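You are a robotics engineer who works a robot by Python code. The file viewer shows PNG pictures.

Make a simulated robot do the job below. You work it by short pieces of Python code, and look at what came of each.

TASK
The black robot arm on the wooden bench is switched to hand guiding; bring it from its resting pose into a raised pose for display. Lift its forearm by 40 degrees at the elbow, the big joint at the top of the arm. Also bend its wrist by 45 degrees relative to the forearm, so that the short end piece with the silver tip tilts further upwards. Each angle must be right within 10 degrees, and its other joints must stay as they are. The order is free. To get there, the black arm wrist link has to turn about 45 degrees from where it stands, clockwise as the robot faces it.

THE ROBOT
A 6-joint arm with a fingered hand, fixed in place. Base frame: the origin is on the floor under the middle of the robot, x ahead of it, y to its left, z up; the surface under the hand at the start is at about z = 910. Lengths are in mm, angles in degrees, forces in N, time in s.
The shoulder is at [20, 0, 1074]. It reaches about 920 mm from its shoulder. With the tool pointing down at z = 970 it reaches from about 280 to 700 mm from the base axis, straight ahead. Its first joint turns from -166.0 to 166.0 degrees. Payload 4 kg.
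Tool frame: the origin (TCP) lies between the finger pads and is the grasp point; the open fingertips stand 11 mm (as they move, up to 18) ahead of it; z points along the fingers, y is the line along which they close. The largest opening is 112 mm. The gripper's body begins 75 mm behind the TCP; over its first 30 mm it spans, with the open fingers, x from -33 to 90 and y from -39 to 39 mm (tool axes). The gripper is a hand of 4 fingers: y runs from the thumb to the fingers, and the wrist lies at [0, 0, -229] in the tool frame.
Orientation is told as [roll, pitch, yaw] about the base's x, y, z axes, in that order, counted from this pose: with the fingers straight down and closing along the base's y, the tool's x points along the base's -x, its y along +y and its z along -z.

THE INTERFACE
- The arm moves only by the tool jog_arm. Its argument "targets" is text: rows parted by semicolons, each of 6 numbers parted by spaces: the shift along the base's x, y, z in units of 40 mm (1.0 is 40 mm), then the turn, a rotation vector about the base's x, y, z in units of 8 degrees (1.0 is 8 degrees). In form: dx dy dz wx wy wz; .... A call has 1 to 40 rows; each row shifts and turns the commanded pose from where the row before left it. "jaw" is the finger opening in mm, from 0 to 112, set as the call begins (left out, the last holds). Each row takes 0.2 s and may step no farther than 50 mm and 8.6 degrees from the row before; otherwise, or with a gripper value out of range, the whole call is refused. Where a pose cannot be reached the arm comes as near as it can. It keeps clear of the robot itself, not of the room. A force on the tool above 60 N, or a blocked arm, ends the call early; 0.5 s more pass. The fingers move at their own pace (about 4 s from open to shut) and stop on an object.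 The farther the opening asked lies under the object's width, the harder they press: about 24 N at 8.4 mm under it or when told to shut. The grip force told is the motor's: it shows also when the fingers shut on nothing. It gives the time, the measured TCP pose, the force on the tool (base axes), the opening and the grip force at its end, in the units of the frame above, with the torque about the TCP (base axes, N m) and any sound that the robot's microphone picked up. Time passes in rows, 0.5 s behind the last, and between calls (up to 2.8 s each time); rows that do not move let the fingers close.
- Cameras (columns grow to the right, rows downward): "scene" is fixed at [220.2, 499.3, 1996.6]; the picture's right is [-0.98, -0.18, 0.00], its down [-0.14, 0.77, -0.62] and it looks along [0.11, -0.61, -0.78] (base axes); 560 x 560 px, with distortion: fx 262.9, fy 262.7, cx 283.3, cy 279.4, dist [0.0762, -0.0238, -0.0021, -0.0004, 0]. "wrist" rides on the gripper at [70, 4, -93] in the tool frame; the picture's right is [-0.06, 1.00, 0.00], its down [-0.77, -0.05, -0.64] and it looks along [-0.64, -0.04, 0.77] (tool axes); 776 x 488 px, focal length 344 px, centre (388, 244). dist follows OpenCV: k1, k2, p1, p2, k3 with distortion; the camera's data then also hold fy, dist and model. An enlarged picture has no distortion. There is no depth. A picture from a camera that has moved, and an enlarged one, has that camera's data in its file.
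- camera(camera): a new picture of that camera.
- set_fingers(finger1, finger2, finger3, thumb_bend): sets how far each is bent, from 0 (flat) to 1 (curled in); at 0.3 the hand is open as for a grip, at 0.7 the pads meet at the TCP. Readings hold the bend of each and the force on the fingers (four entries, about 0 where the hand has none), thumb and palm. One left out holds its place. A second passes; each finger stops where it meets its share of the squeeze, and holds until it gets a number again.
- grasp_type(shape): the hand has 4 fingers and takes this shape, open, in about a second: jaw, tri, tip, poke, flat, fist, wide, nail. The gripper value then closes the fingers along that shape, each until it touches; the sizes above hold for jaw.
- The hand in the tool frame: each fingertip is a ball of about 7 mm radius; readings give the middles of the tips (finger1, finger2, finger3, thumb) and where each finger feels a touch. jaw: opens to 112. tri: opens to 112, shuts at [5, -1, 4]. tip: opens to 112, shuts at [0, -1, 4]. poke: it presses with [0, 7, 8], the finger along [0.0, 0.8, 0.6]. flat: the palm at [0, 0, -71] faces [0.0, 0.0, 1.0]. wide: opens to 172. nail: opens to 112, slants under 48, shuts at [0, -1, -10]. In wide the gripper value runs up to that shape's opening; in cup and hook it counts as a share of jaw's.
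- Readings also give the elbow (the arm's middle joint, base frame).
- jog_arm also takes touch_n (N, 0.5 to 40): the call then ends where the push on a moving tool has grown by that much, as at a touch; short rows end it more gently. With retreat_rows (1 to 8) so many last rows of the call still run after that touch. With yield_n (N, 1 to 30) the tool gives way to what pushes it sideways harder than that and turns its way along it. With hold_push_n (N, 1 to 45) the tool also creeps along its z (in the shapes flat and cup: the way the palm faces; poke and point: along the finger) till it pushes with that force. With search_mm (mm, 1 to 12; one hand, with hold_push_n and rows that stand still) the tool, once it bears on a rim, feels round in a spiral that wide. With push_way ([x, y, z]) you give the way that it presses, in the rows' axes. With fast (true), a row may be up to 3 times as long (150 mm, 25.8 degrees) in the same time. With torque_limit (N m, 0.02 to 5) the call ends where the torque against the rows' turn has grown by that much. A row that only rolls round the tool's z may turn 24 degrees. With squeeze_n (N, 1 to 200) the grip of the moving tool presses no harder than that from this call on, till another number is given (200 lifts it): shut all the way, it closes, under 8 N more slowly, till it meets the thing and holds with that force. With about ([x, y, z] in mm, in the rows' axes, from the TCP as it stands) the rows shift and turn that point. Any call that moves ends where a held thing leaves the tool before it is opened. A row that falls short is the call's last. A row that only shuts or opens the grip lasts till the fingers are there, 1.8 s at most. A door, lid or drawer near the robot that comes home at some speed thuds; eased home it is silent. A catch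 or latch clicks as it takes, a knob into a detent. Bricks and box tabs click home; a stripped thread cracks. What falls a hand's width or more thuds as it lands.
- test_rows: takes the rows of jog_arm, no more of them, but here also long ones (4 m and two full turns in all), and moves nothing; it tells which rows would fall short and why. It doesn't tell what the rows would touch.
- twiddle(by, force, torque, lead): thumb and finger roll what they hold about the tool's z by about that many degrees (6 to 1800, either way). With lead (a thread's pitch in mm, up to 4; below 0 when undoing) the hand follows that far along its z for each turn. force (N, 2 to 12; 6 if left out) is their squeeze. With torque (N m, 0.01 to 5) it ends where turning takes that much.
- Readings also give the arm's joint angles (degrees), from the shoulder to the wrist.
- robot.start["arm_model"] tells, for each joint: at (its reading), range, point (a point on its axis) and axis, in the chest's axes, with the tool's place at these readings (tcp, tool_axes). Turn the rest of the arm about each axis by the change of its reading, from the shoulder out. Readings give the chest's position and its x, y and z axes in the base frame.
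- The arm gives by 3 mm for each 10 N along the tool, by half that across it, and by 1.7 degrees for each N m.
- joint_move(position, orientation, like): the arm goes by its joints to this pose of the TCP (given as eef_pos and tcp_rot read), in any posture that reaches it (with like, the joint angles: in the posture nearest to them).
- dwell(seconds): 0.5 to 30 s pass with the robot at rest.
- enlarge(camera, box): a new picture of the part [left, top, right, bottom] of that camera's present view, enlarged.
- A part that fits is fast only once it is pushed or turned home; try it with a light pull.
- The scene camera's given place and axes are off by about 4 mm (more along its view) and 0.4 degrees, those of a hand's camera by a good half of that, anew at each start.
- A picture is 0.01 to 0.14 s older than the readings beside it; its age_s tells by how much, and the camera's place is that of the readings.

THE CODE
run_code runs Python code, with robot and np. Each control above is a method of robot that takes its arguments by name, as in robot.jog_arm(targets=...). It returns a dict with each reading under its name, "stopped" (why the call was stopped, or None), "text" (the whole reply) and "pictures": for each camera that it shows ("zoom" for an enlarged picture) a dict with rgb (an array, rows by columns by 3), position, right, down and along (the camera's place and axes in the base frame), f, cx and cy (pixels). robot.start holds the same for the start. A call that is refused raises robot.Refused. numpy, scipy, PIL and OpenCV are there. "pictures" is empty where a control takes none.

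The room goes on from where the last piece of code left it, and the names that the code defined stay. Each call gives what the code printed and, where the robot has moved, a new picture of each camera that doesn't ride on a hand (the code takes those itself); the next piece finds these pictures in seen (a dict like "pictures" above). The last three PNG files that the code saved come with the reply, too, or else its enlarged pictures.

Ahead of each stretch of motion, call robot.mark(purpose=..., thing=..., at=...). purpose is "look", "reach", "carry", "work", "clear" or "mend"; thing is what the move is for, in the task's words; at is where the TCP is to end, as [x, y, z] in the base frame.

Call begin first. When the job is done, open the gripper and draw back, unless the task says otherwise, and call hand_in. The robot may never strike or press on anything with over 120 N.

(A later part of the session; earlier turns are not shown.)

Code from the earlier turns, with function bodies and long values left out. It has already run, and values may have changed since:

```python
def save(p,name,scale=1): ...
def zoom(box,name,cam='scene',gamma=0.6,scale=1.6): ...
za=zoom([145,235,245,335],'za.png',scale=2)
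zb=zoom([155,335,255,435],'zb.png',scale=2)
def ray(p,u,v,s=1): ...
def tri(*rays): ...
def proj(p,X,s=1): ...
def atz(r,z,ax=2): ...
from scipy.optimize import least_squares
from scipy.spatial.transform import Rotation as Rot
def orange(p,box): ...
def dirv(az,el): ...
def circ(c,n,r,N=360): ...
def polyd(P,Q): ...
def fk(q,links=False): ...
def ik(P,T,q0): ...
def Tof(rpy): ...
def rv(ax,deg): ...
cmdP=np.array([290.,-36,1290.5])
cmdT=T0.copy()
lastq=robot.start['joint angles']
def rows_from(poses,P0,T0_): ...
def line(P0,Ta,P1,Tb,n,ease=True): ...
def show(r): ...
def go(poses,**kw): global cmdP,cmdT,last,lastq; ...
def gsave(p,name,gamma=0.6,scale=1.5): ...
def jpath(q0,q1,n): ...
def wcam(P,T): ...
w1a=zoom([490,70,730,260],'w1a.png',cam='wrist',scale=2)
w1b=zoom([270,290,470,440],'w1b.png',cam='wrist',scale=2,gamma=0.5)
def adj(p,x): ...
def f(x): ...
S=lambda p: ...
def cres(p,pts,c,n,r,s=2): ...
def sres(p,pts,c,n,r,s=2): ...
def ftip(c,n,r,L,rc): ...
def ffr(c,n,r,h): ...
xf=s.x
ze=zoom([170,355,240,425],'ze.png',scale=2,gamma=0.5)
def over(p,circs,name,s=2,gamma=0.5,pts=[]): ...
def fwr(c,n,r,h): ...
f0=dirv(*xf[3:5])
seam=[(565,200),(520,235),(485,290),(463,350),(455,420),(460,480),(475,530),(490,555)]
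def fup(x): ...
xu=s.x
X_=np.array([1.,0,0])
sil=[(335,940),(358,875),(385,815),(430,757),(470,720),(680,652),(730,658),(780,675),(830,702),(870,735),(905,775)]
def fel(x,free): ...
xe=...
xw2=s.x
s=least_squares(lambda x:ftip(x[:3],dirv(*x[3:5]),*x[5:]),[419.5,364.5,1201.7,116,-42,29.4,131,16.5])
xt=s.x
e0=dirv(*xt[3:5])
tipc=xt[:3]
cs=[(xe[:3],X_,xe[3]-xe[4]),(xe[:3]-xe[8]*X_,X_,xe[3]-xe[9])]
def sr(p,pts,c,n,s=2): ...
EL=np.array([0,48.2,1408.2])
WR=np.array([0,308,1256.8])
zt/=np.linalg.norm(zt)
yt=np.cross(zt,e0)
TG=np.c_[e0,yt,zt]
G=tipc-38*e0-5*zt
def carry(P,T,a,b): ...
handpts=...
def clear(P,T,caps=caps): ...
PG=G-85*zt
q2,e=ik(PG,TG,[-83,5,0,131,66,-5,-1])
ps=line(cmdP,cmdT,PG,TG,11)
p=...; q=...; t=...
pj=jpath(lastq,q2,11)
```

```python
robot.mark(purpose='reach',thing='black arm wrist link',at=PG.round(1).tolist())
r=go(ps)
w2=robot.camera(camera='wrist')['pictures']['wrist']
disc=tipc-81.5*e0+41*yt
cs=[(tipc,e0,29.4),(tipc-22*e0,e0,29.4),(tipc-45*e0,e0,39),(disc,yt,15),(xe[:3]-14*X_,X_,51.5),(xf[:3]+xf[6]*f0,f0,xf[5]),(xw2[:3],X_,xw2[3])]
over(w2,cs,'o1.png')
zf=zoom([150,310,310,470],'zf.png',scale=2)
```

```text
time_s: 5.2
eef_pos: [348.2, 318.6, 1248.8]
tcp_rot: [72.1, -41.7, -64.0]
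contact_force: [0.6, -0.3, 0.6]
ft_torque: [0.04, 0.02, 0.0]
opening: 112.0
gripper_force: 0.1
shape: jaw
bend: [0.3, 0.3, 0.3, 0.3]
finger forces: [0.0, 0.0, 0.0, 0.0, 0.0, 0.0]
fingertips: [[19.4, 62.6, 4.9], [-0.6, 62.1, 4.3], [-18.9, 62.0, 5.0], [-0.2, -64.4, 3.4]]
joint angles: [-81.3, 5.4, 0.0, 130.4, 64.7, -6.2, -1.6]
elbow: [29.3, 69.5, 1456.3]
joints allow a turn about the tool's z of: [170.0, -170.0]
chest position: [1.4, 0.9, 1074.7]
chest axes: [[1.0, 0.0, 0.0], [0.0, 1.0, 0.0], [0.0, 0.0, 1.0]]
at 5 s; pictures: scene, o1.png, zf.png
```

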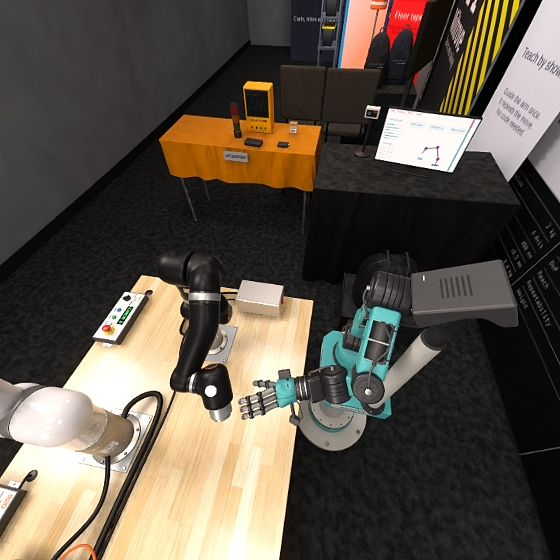

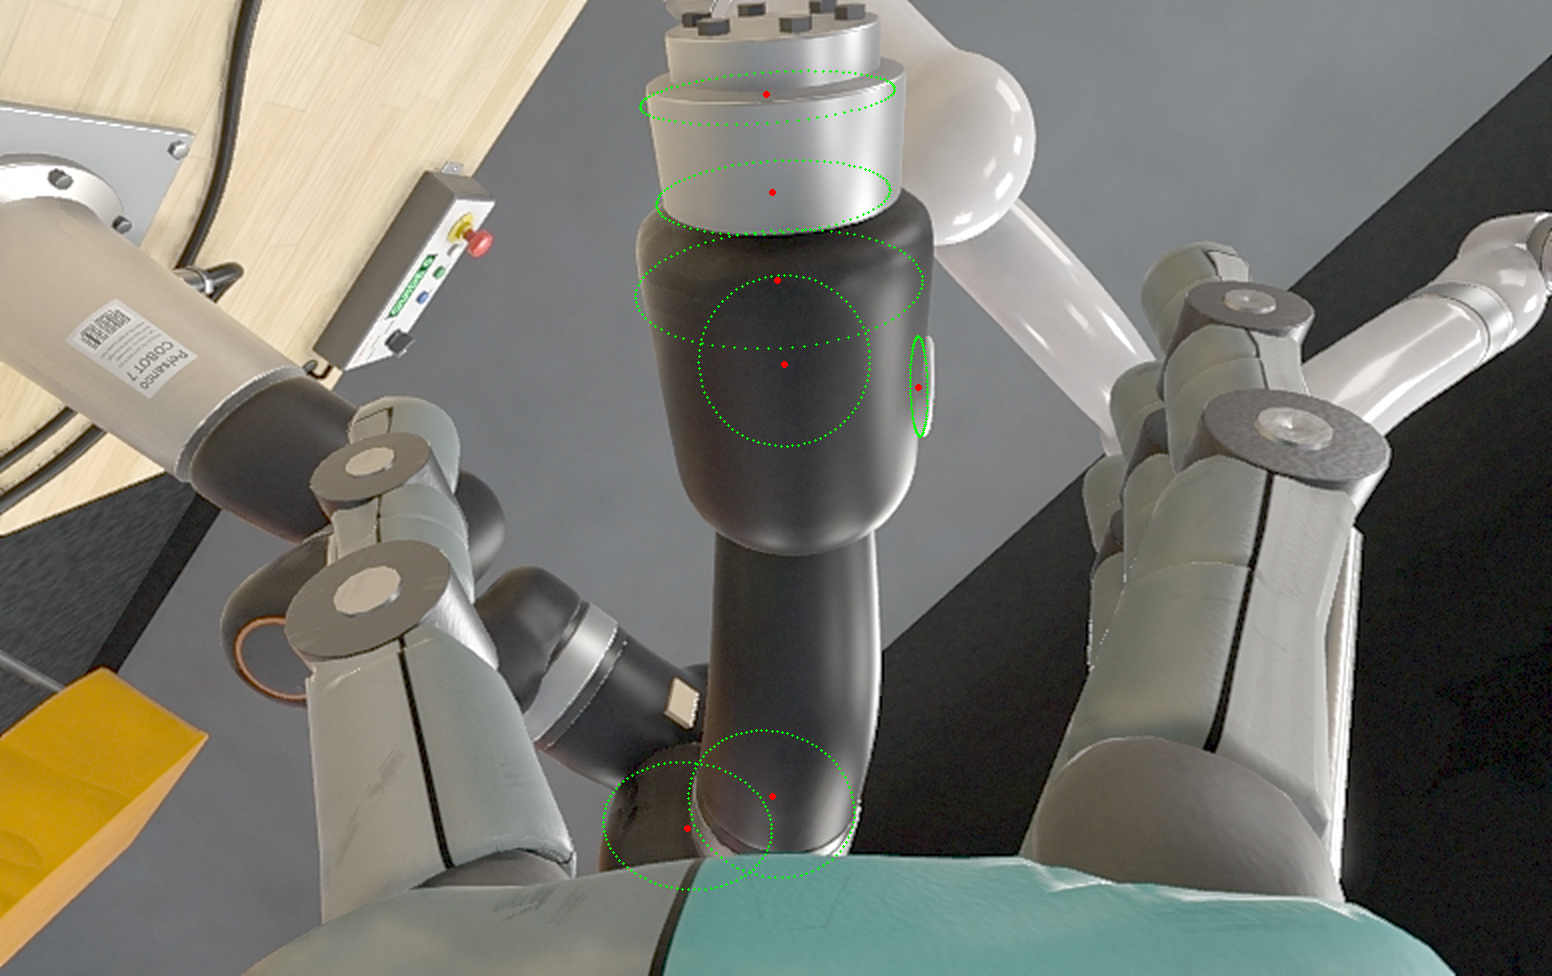

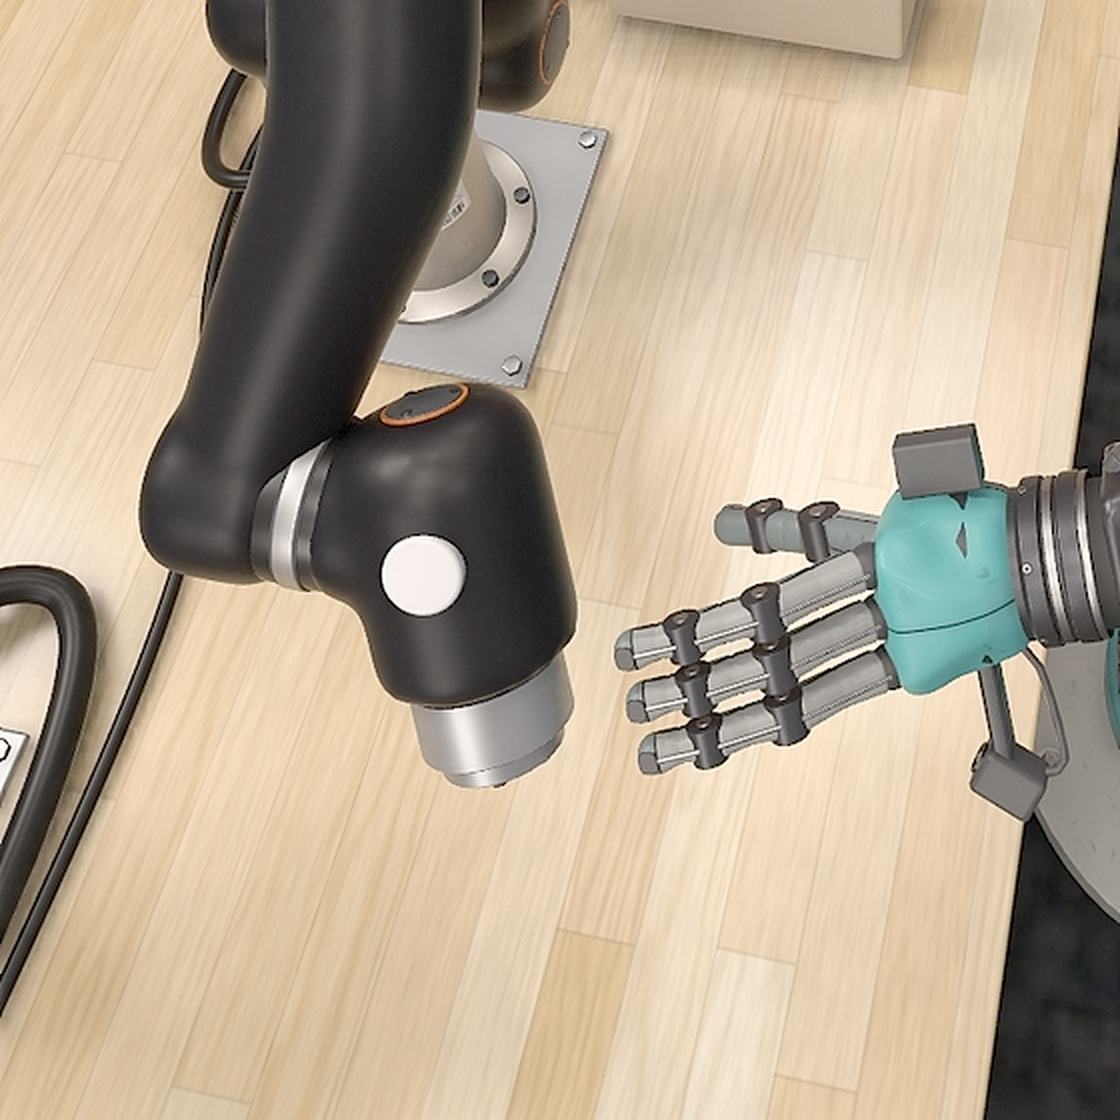

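```python
w2a=zoom([280,0,500,140],'w2a.png',cam='wrist',scale=2)
w2b=zoom([200,270,480,445],'w2b.png',cam='wrist',scale=2,gamma=0.45)
def f(x):
    c=x[:3];n=dirv(*x[3:5]);r=x[5]
    return np.r_[0.5*ftip(c+x[9:12],n,r,x[6],x[7]),x[9:12]*0.5,
      cres(w2,[(648,88),(680,101),(740,104),(800,100),(860,90),(904,70)],c,n,r),sres(w2,[(650,110),(663,195),(905,90),(902,180)],c,n,r),
      sres(w2,[(638,270),(655,370),(673,460),(934,260),(929,320),(918,450)],c,n,x[8]),sres(S(zb),[(545,780),(535,730),(865,670),(835,520),(815,430)],c+x[9:12],n,x[8])*0.5]
s=least_squares(f,[*xt,39,0,0,0]);print(s.x.round(1),np.sqrt(np.mean(s.fun**2)),(s.x[:3]-tipc)@TG)
xt2=s.x
Pm=np.array(last['eef_pos']);Tm=Tof(last['tcp_rot'])
print('reading - command',(Pm-cmdP)@TG,np.degrees(Rot.from_matrix(TG.T@Tm).as_rotvec()))
tips=Pm+np.array(last['fingertips'])@Tm.T
over(w2,[(t,t-w2['position'],7) for t in tips],'o1.png')
```

```text
[ 4.188e+02  3.681e+02  1.201e+03  1.151e+02 -4.190e+01  2.940e+01
  1.327e+02  1.590e+01  3.920e+01  1.200e+00 -3.400e+00  6.000e-01] 0.14487867144393868 [3.34593704 2.17268477 0.04776572]
reading - command [-1.13170875  1.30165138  1.11932618] [-0.05990301  0.3668149  -0.04639041]
at 5 s; pictures: w2a.png, w2b.png, o1.png
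```

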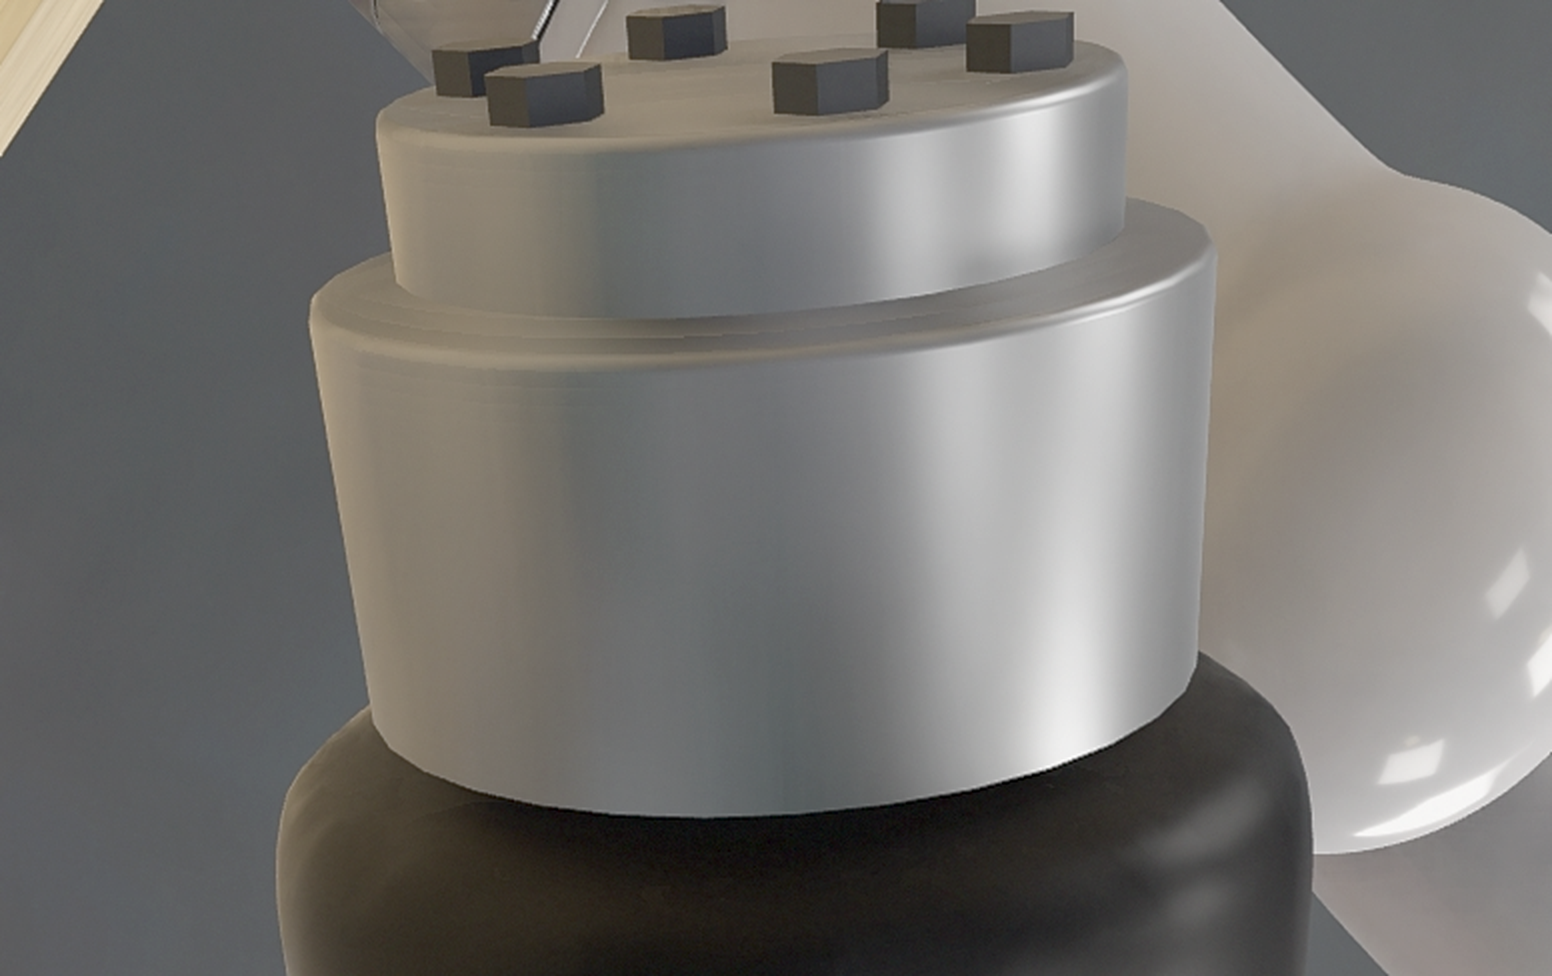

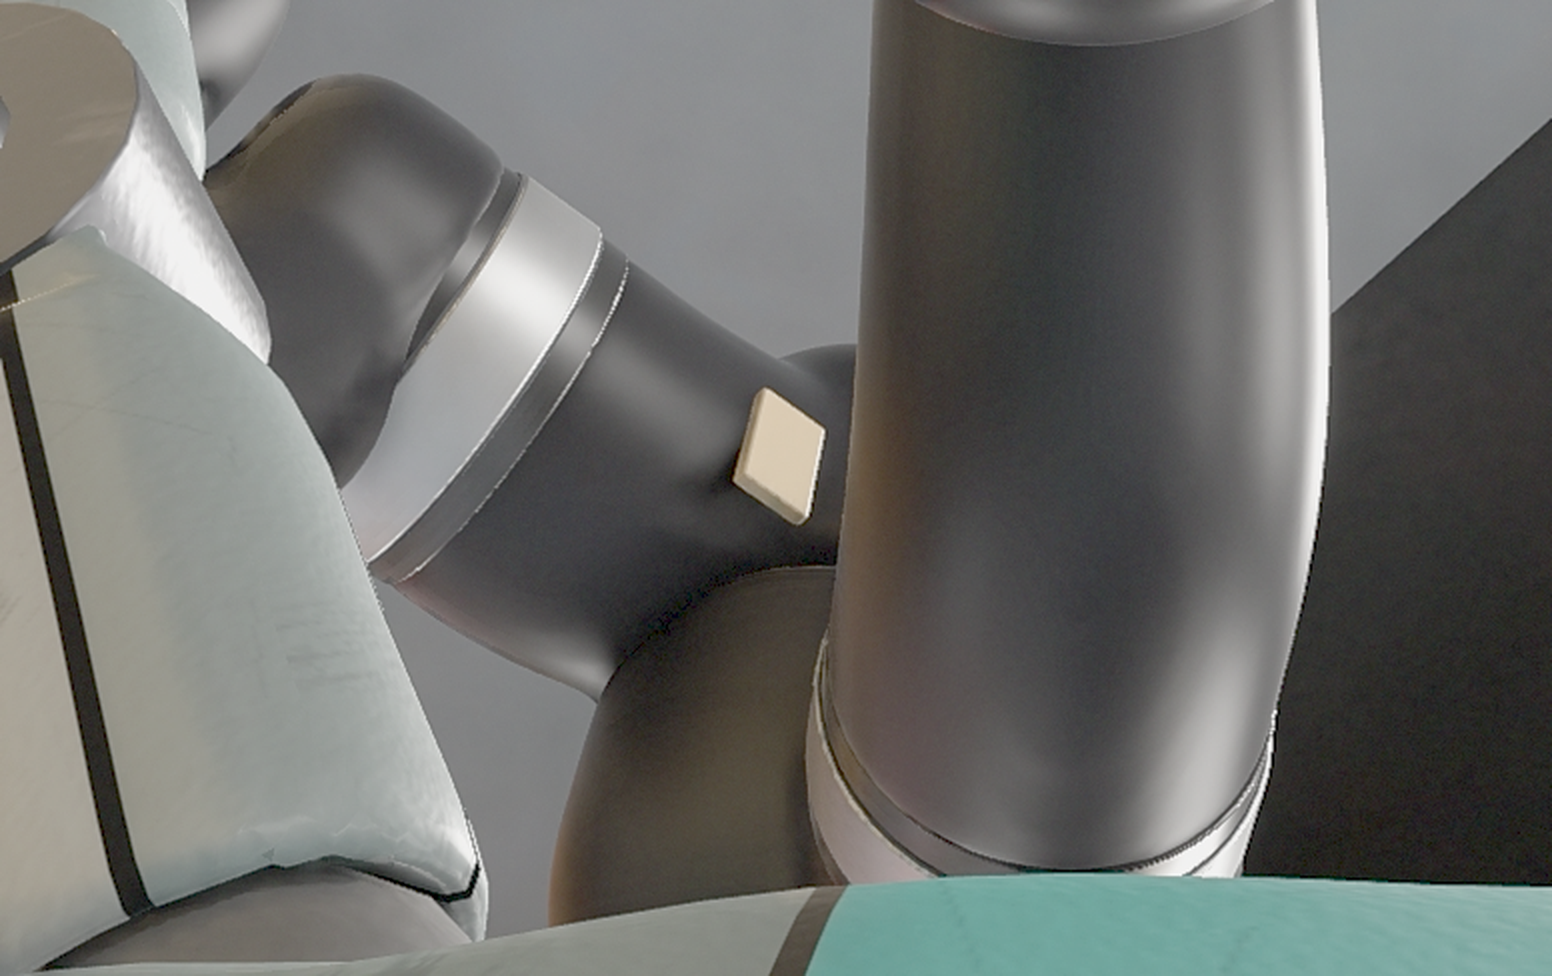

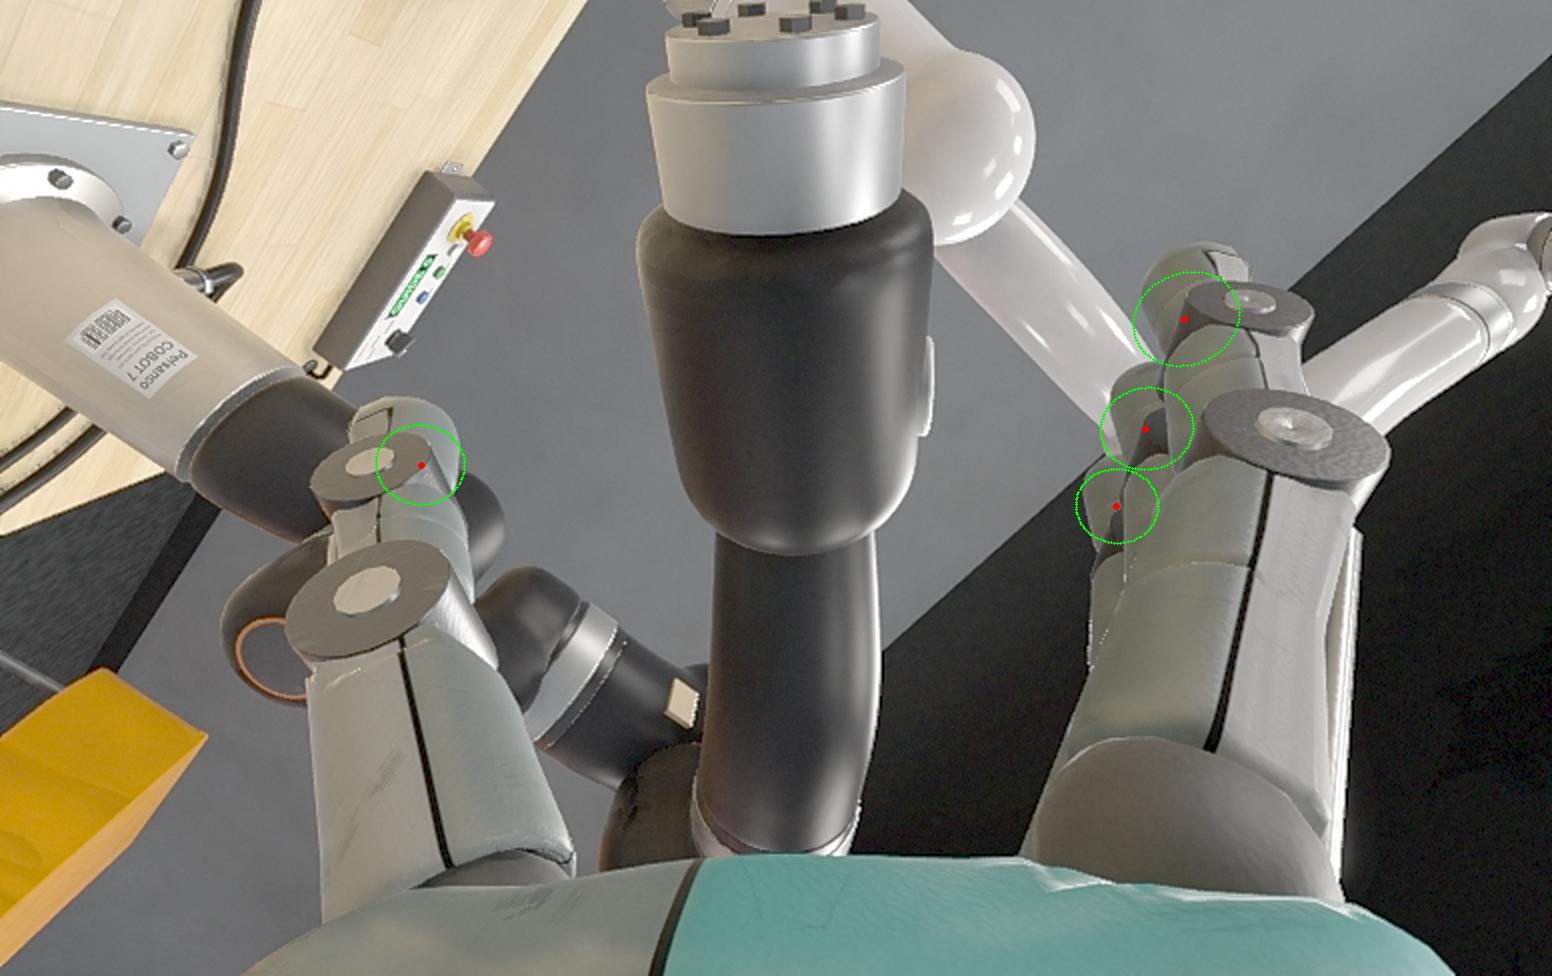

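```python
G=tipc-37*e0-3*zt+1.2*yt
robot.mark(purpose='reach',thing='black arm wrist link',at=G.round(1).tolist())
r=go(line(cmdP,cmdT,G,TG,6),jaw=96)
zg=zoom([175,345,275,445],'zg.png',scale=2)
w3=robot.camera(camera='wrist')['pictures']['wrist'];gsave(w3,'w3.png',scale=2)
```

```text
time_s: 6.8
eef_pos: [429.4, 340.4, 1228.0]
tcp_rot: [72.1, -41.9, -64.6]
contact_force: [-0.3, -0.1, -0.7]
ft_torque: [0.0, 0.02, -0.01]
opening: 93.4
gripper_force: 0.1
shape: jaw
bend: [0.36, 0.36, 0.36, 0.37]
finger forces: [0.0, 0.0, 0.0, 0.0, 0.1, 0.1]
fingertips: [[18.6, 53.7, 4.2], [-0.1, 54.1, 5.4], [-19.7, 53.1, 5.6], [-0.3, -55.0, 3.2]]
joint angles: [-66.6, 13.0, 0.0, 121.8, 53.7, -14.4, -7.6]
elbow: [70.2, 113.1, 1443.0]
joints allow a turn about the tool's z of: [180.0, -160.0]
chest position: [1.4, 0.9, 1074.7]
chest axes: [[1.0, 0.0, 0.0], [0.0, 1.0, 0.0], [0.0, 0.0, 1.0]]
at 7 s; pictures: scene, zg.png, w3.png
```

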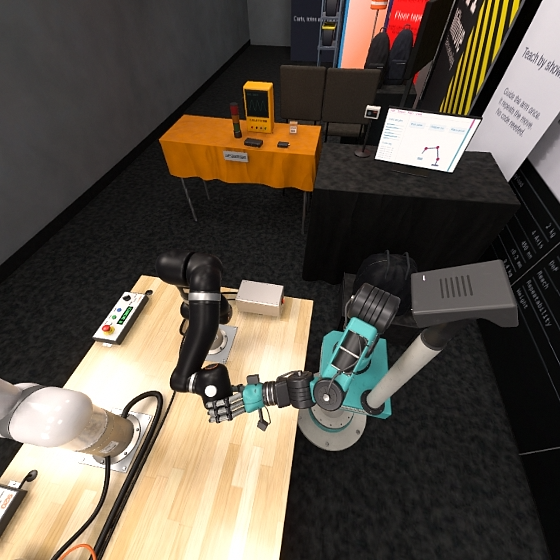

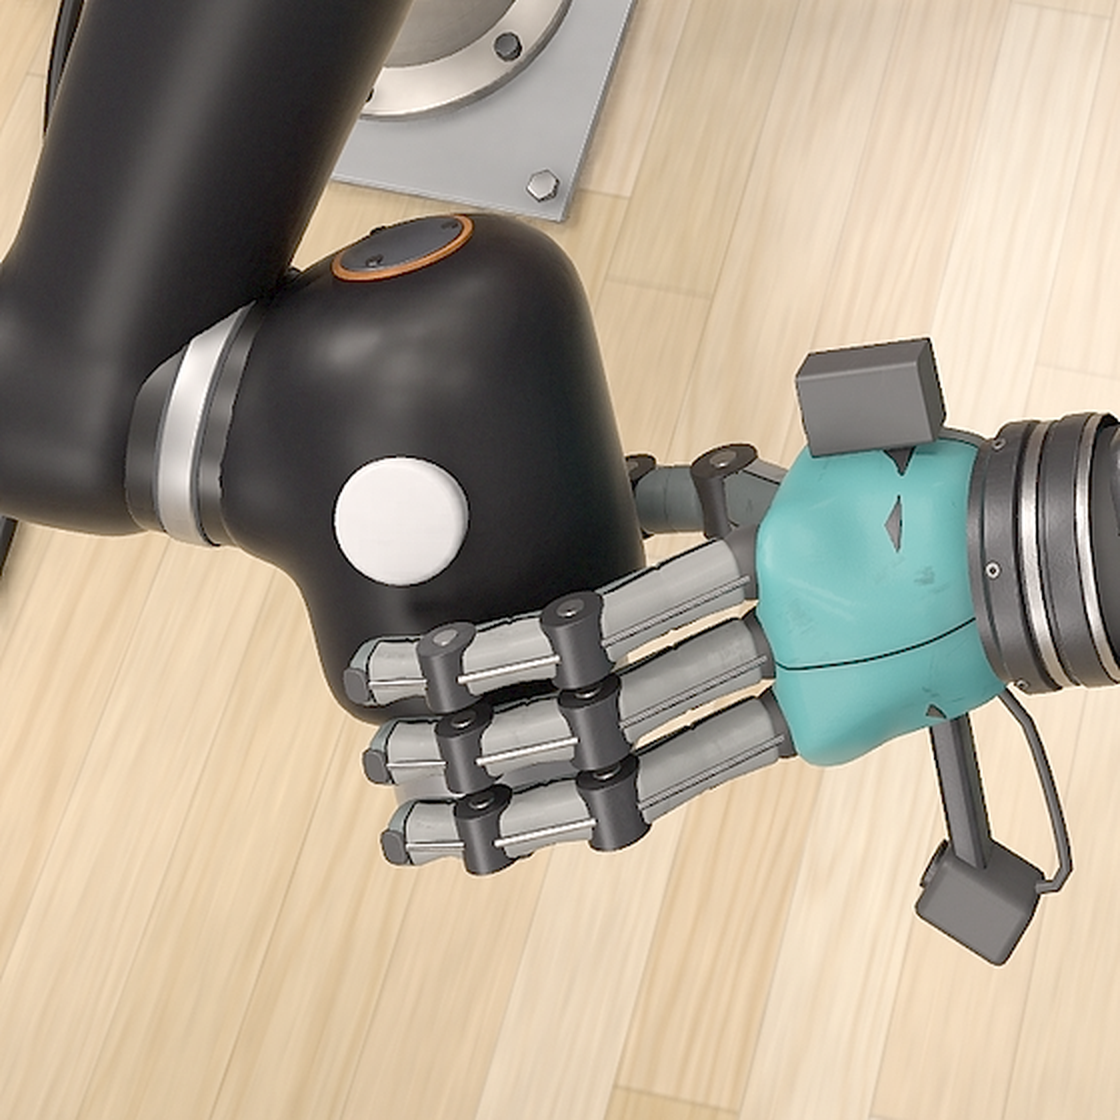

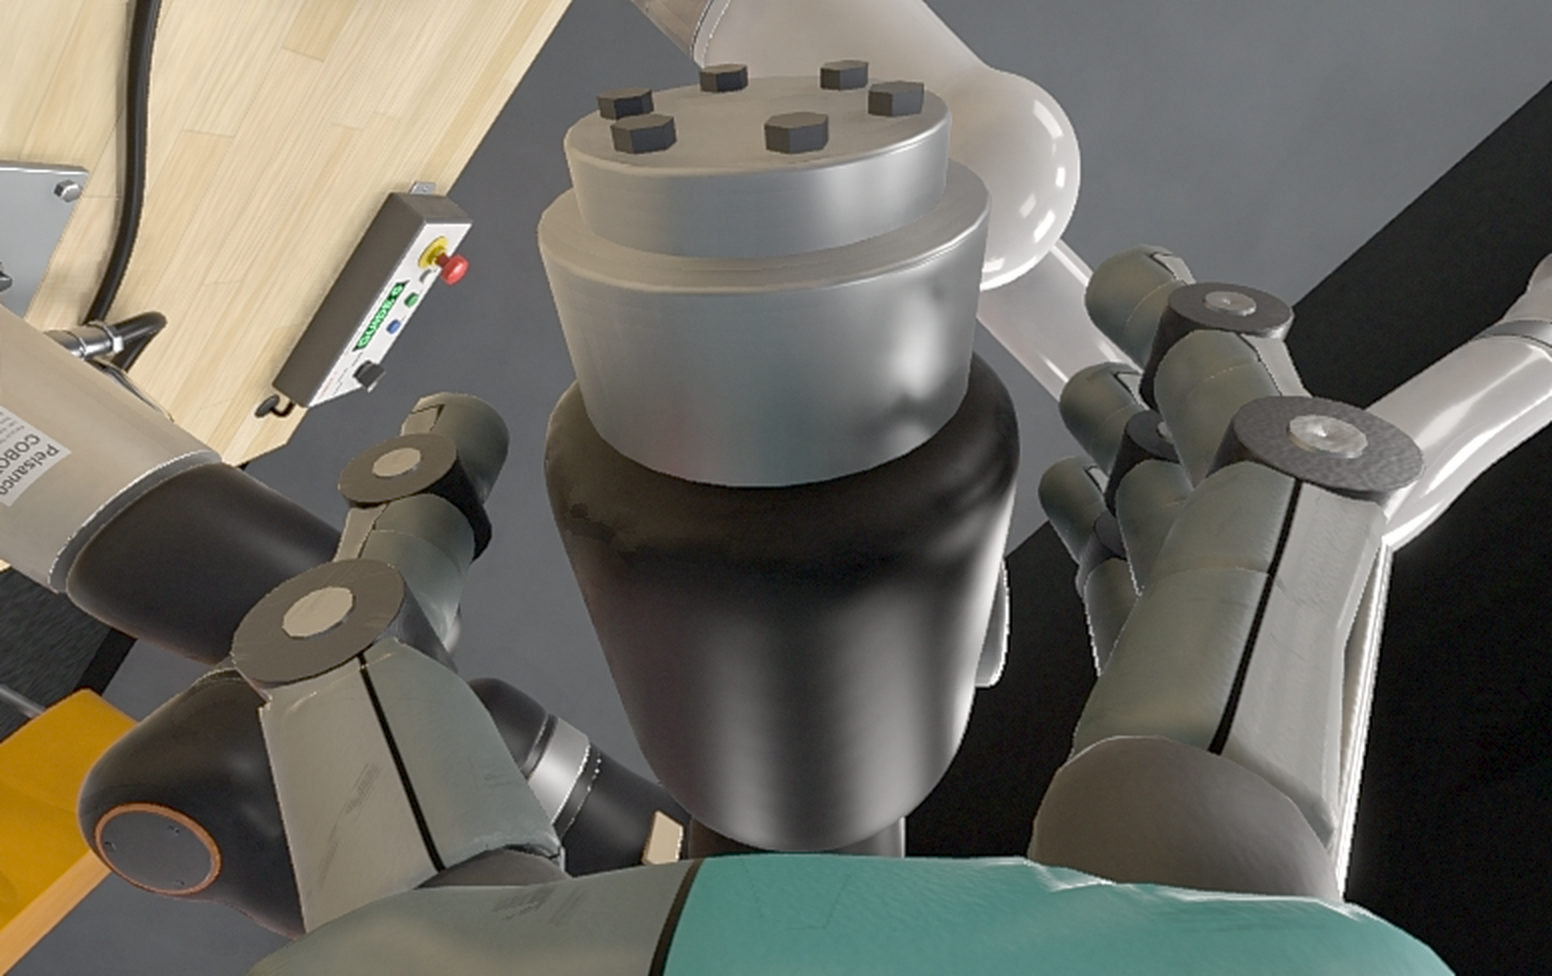

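```python
G=G-3*e0+0.5*zt
robot.mark(purpose='reach',thing='black arm wrist link',at=G.round(1).tolist())
r=go([(G,TG)]*6,jaw=67)
zg=zoom([175,345,275,445],'zg.png',scale=2)
w4=robot.camera(camera='wrist')['pictures']['wrist'];gsave(w4,'w4.png',scale=2)
```

```text
time_s: 8.5
eef_pos: [431.2, 338.3, 1230.5]
tcp_rot: [72.1, -41.9, -64.6]
contact_force: [0.0, -0.5, 0.5]
mean force: [0.64, 0.27, 0.6]
ft_torque: [-0.05, -0.02, 0.0]
opening: 67.4
gripper_force: 7.1
shape: jaw
bend: [0.5, 0.44, 0.44, 0.45]
finger forces: [1.7, 6.7, 6.5, 0.0, 13.6, 0.0]
fingertips: [[19.7, 34.1, 5.8], [-0.5, 44.5, 4.7], [-19.0, 43.6, 4.3], [-0.3, -46.2, 3.9]]
touch: [[18.7, 29.0, 4.9], [-0.2, 38.2, 3.0], [-19.4, 39.3, 4.6], [0.0, -41.2, 3.5]]
joint angles: [-66.3, 12.7, 0.0, 121.6, 53.3, -14.3, -8.2]
elbow: [70.2, 111.0, 1444.7]
joints allow a turn about the tool's z of: [180.0, -160.0]
chest position: [1.4, 0.9, 1074.7]
chest axes: [[1.0, 0.0, 0.0], [0.0, 1.0, 0.0], [0.0, 0.0, 1.0]]
at 8 s; pictures: scene, zg.png, w4.png
```

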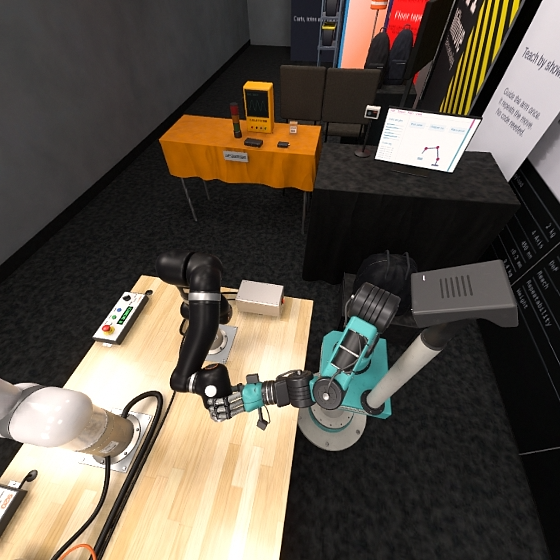

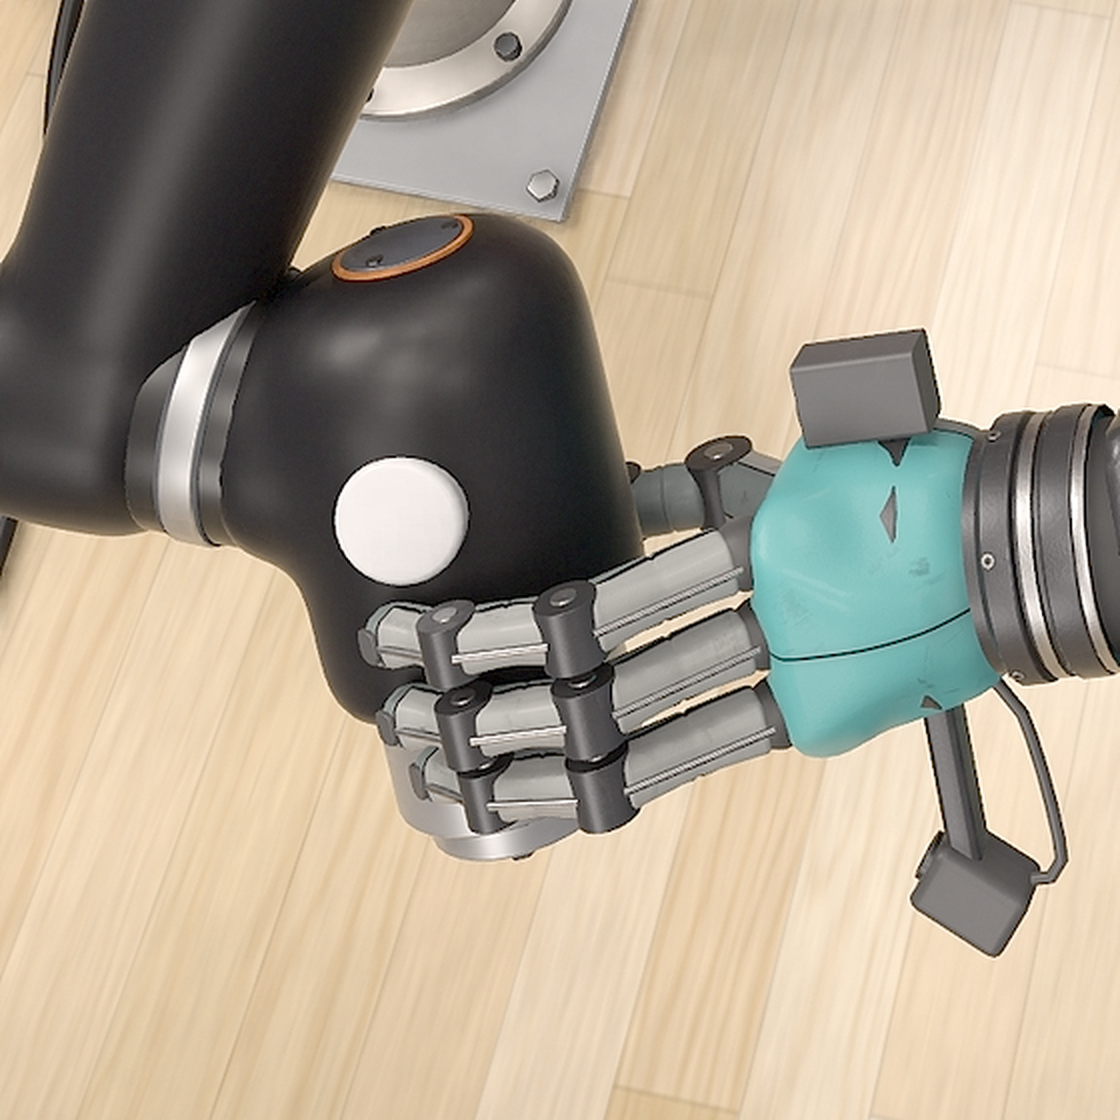

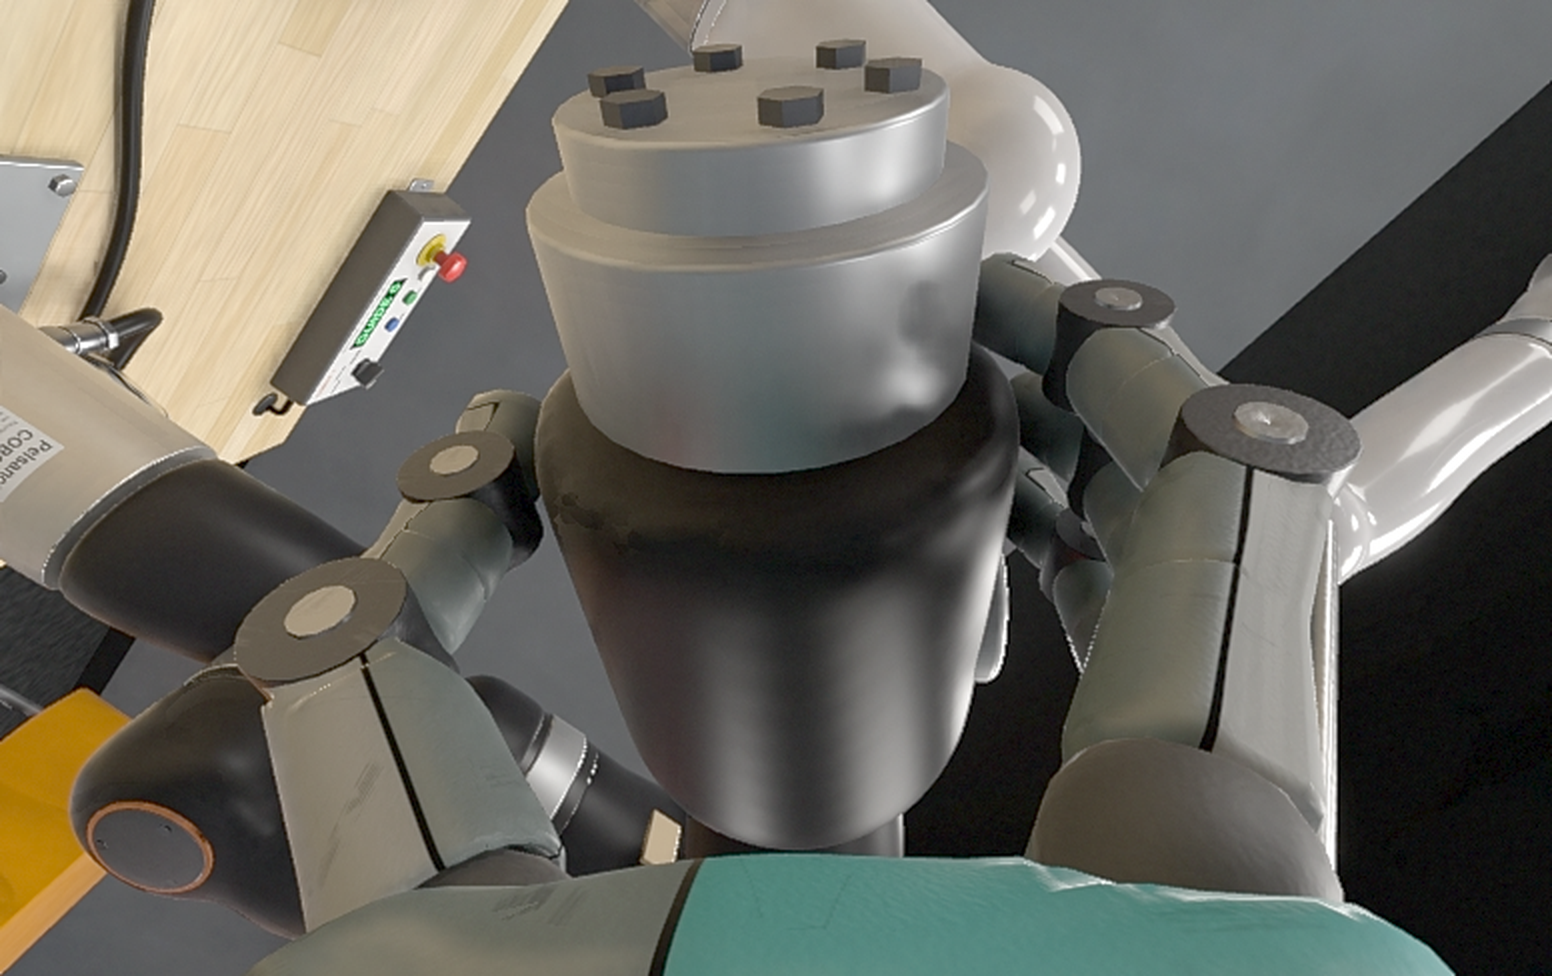

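```python
EL=np.array([0,49,1408.2]);WR=np.array([0,309,1256.5])
def arc(a0,b0,a1,b1,n):
    out=[]
    for i in range(1,n+1):
        s=i/n;s=0.6*s+0.4*(3*s*s-2*s**3)
        out.append(carry(G,TG,a0+(a1-a0)*s,b0+(b1-b0)*s))
    return out
ps=[(G,TG)]*2+arc(0,0,10,11,9)
robot.mark(purpose='work',thing='black arm forearm and wrist link',at=ps[-1][0].round(1).tolist())
r=go(ps,jaw=55)
print(cmdP)
zh=zoom([140,240,320,420],'zh.png',scale=2)
w5=robot.camera(camera='wrist')['pictures']['wrist'];gsave(w5,'w5.png',scale=2)
```

```text
time_s: 11.1
eef_pos: [431.1, 366.3, 1287.8]
tcp_rot: [81.6, -23.2, -69.3]
contact_force: [2.5, 1.3, -3.3]
ft_torque: [-0.39, -0.01, 0.04]
opening: 65.3
gripper_force: 24.1
shape: jaw
bend: [0.52, 0.45, 0.45, 0.45]
finger forces: [4.7, 9.9, 9.7, 0.0, 26.5, 0.0]
fingertips: [[20.4, 33.0, 4.3], [0.3, 41.6, 4.4], [-18.9, 42.6, 4.5], [-0.3, -46.2, 3.9]]
touch: [[18.5, 28.1, 4.0], [0.9, 37.3, 4.8], [-19.5, 38.1, 3.6], [0.2, -40.8, 3.0]]
joint angles: [-66.8, 10.9, 0.0, 115.1, 51.5, -15.7, 4.2]
elbow: [65.1, 99.6, 1451.5]
joints allow a turn about the tool's z of: [160.0, -170.0]
chest position: [1.5, 1.0, 1074.7]
chest axes: [[1.0, 0.0, -0.0001], [0.0, 1.0, -0.0001], [0.0001, 0.0001, 1.0]]
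[ 430.28098373  367.72980858 1289.28838585]
at 11 s; pictures: scene, zh.png, w5.png
```

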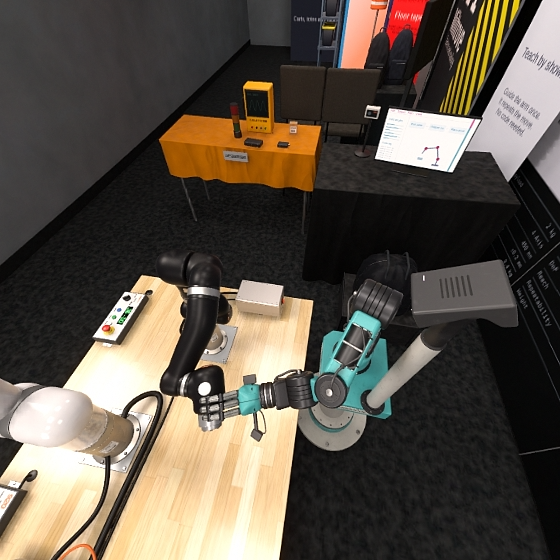

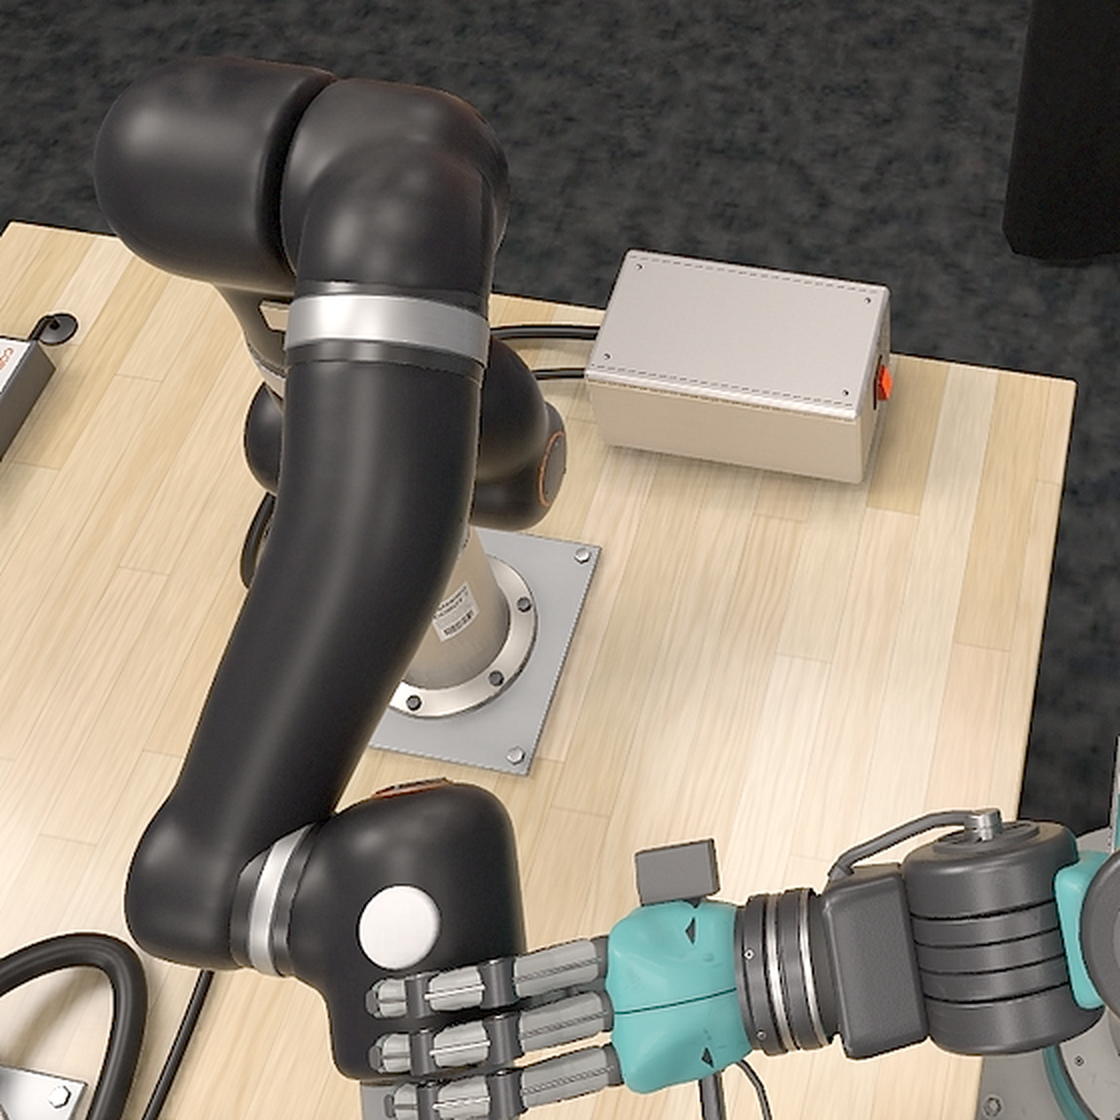

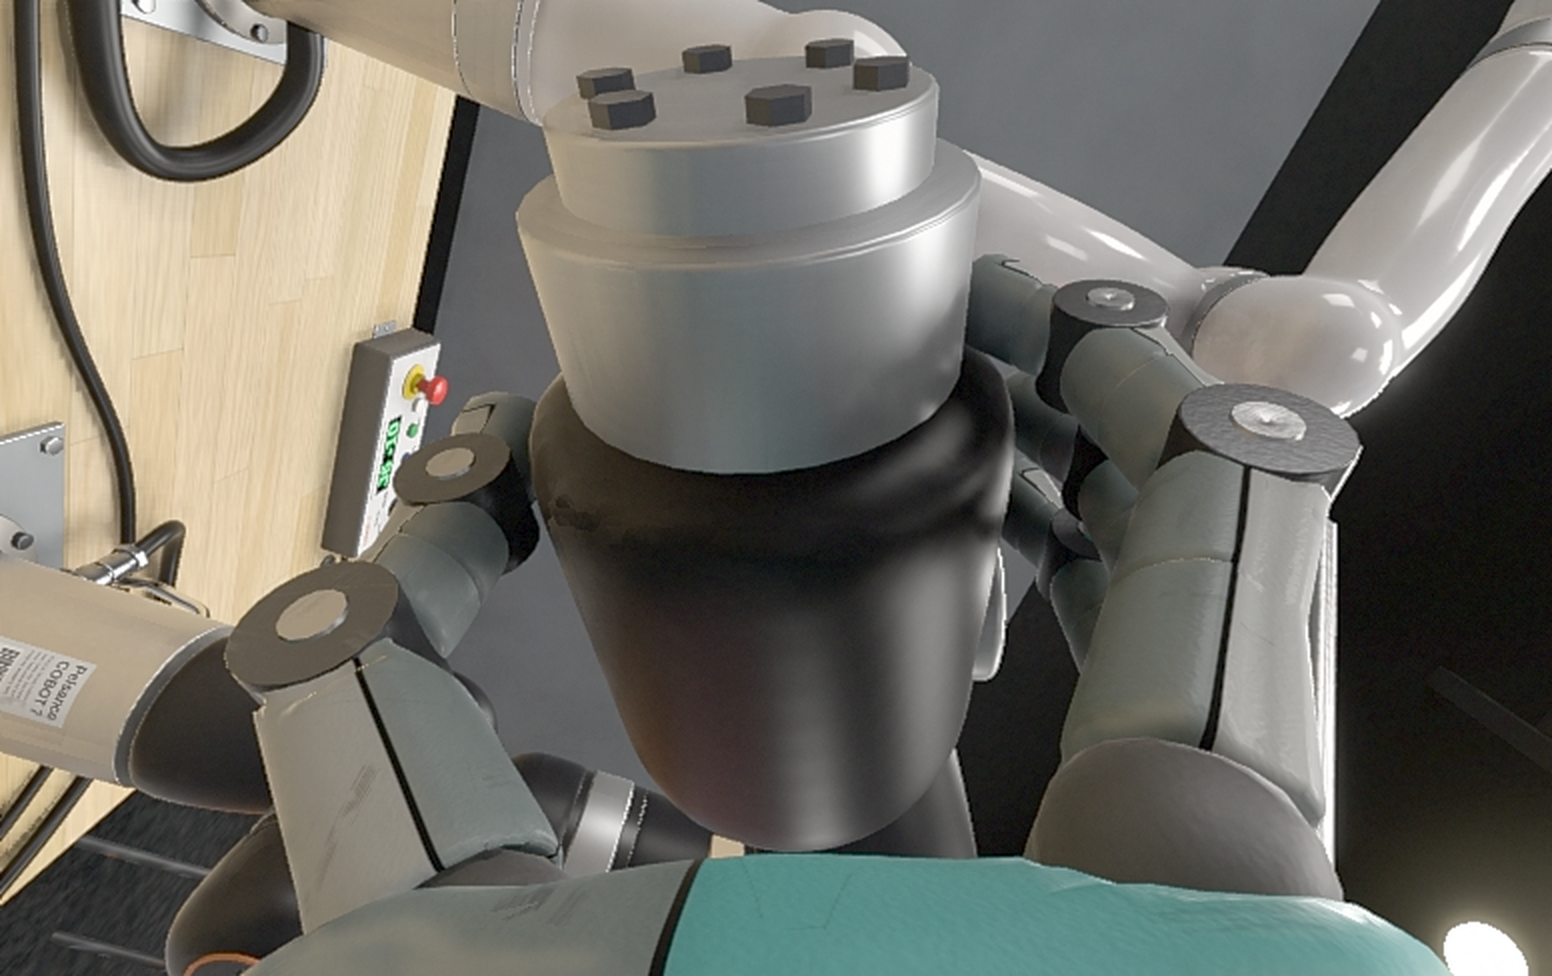

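```python
def model(a,b):
    I=np.eye(3);out=[(xe[:3],X_,49.5),(xu[:3],[xu[4],xu[5],1],xu[3]),(np.array([498,50,1178.]),X_,20.8)]
    for c,n,r_ in [(xf[:3]+xf[6]*f0,f0,xf[5]),(xw2[:3]+xw2[4]*X_,X_,xw2[3])]:
        p,R=carry(c,I,a,0);out.append((p,R@n,r_))
    for c,n,r_ in [(tipc,e0,29.4),(tipc-132.3*e0,e0,15.9),(np.array([441.8,335.4,1287]),yt,15)]:
        p,R=carry(c,I,a,b);out.append((p,R@n,r_))
    return out
over(S(zh),model(9.7,9.5),'o1.png')
zd2=zoom([85,280,165,360],'zd.png',scale=1,gamma=1)
```

```text
at 11 s; pictures: o1.png, zd.png
```

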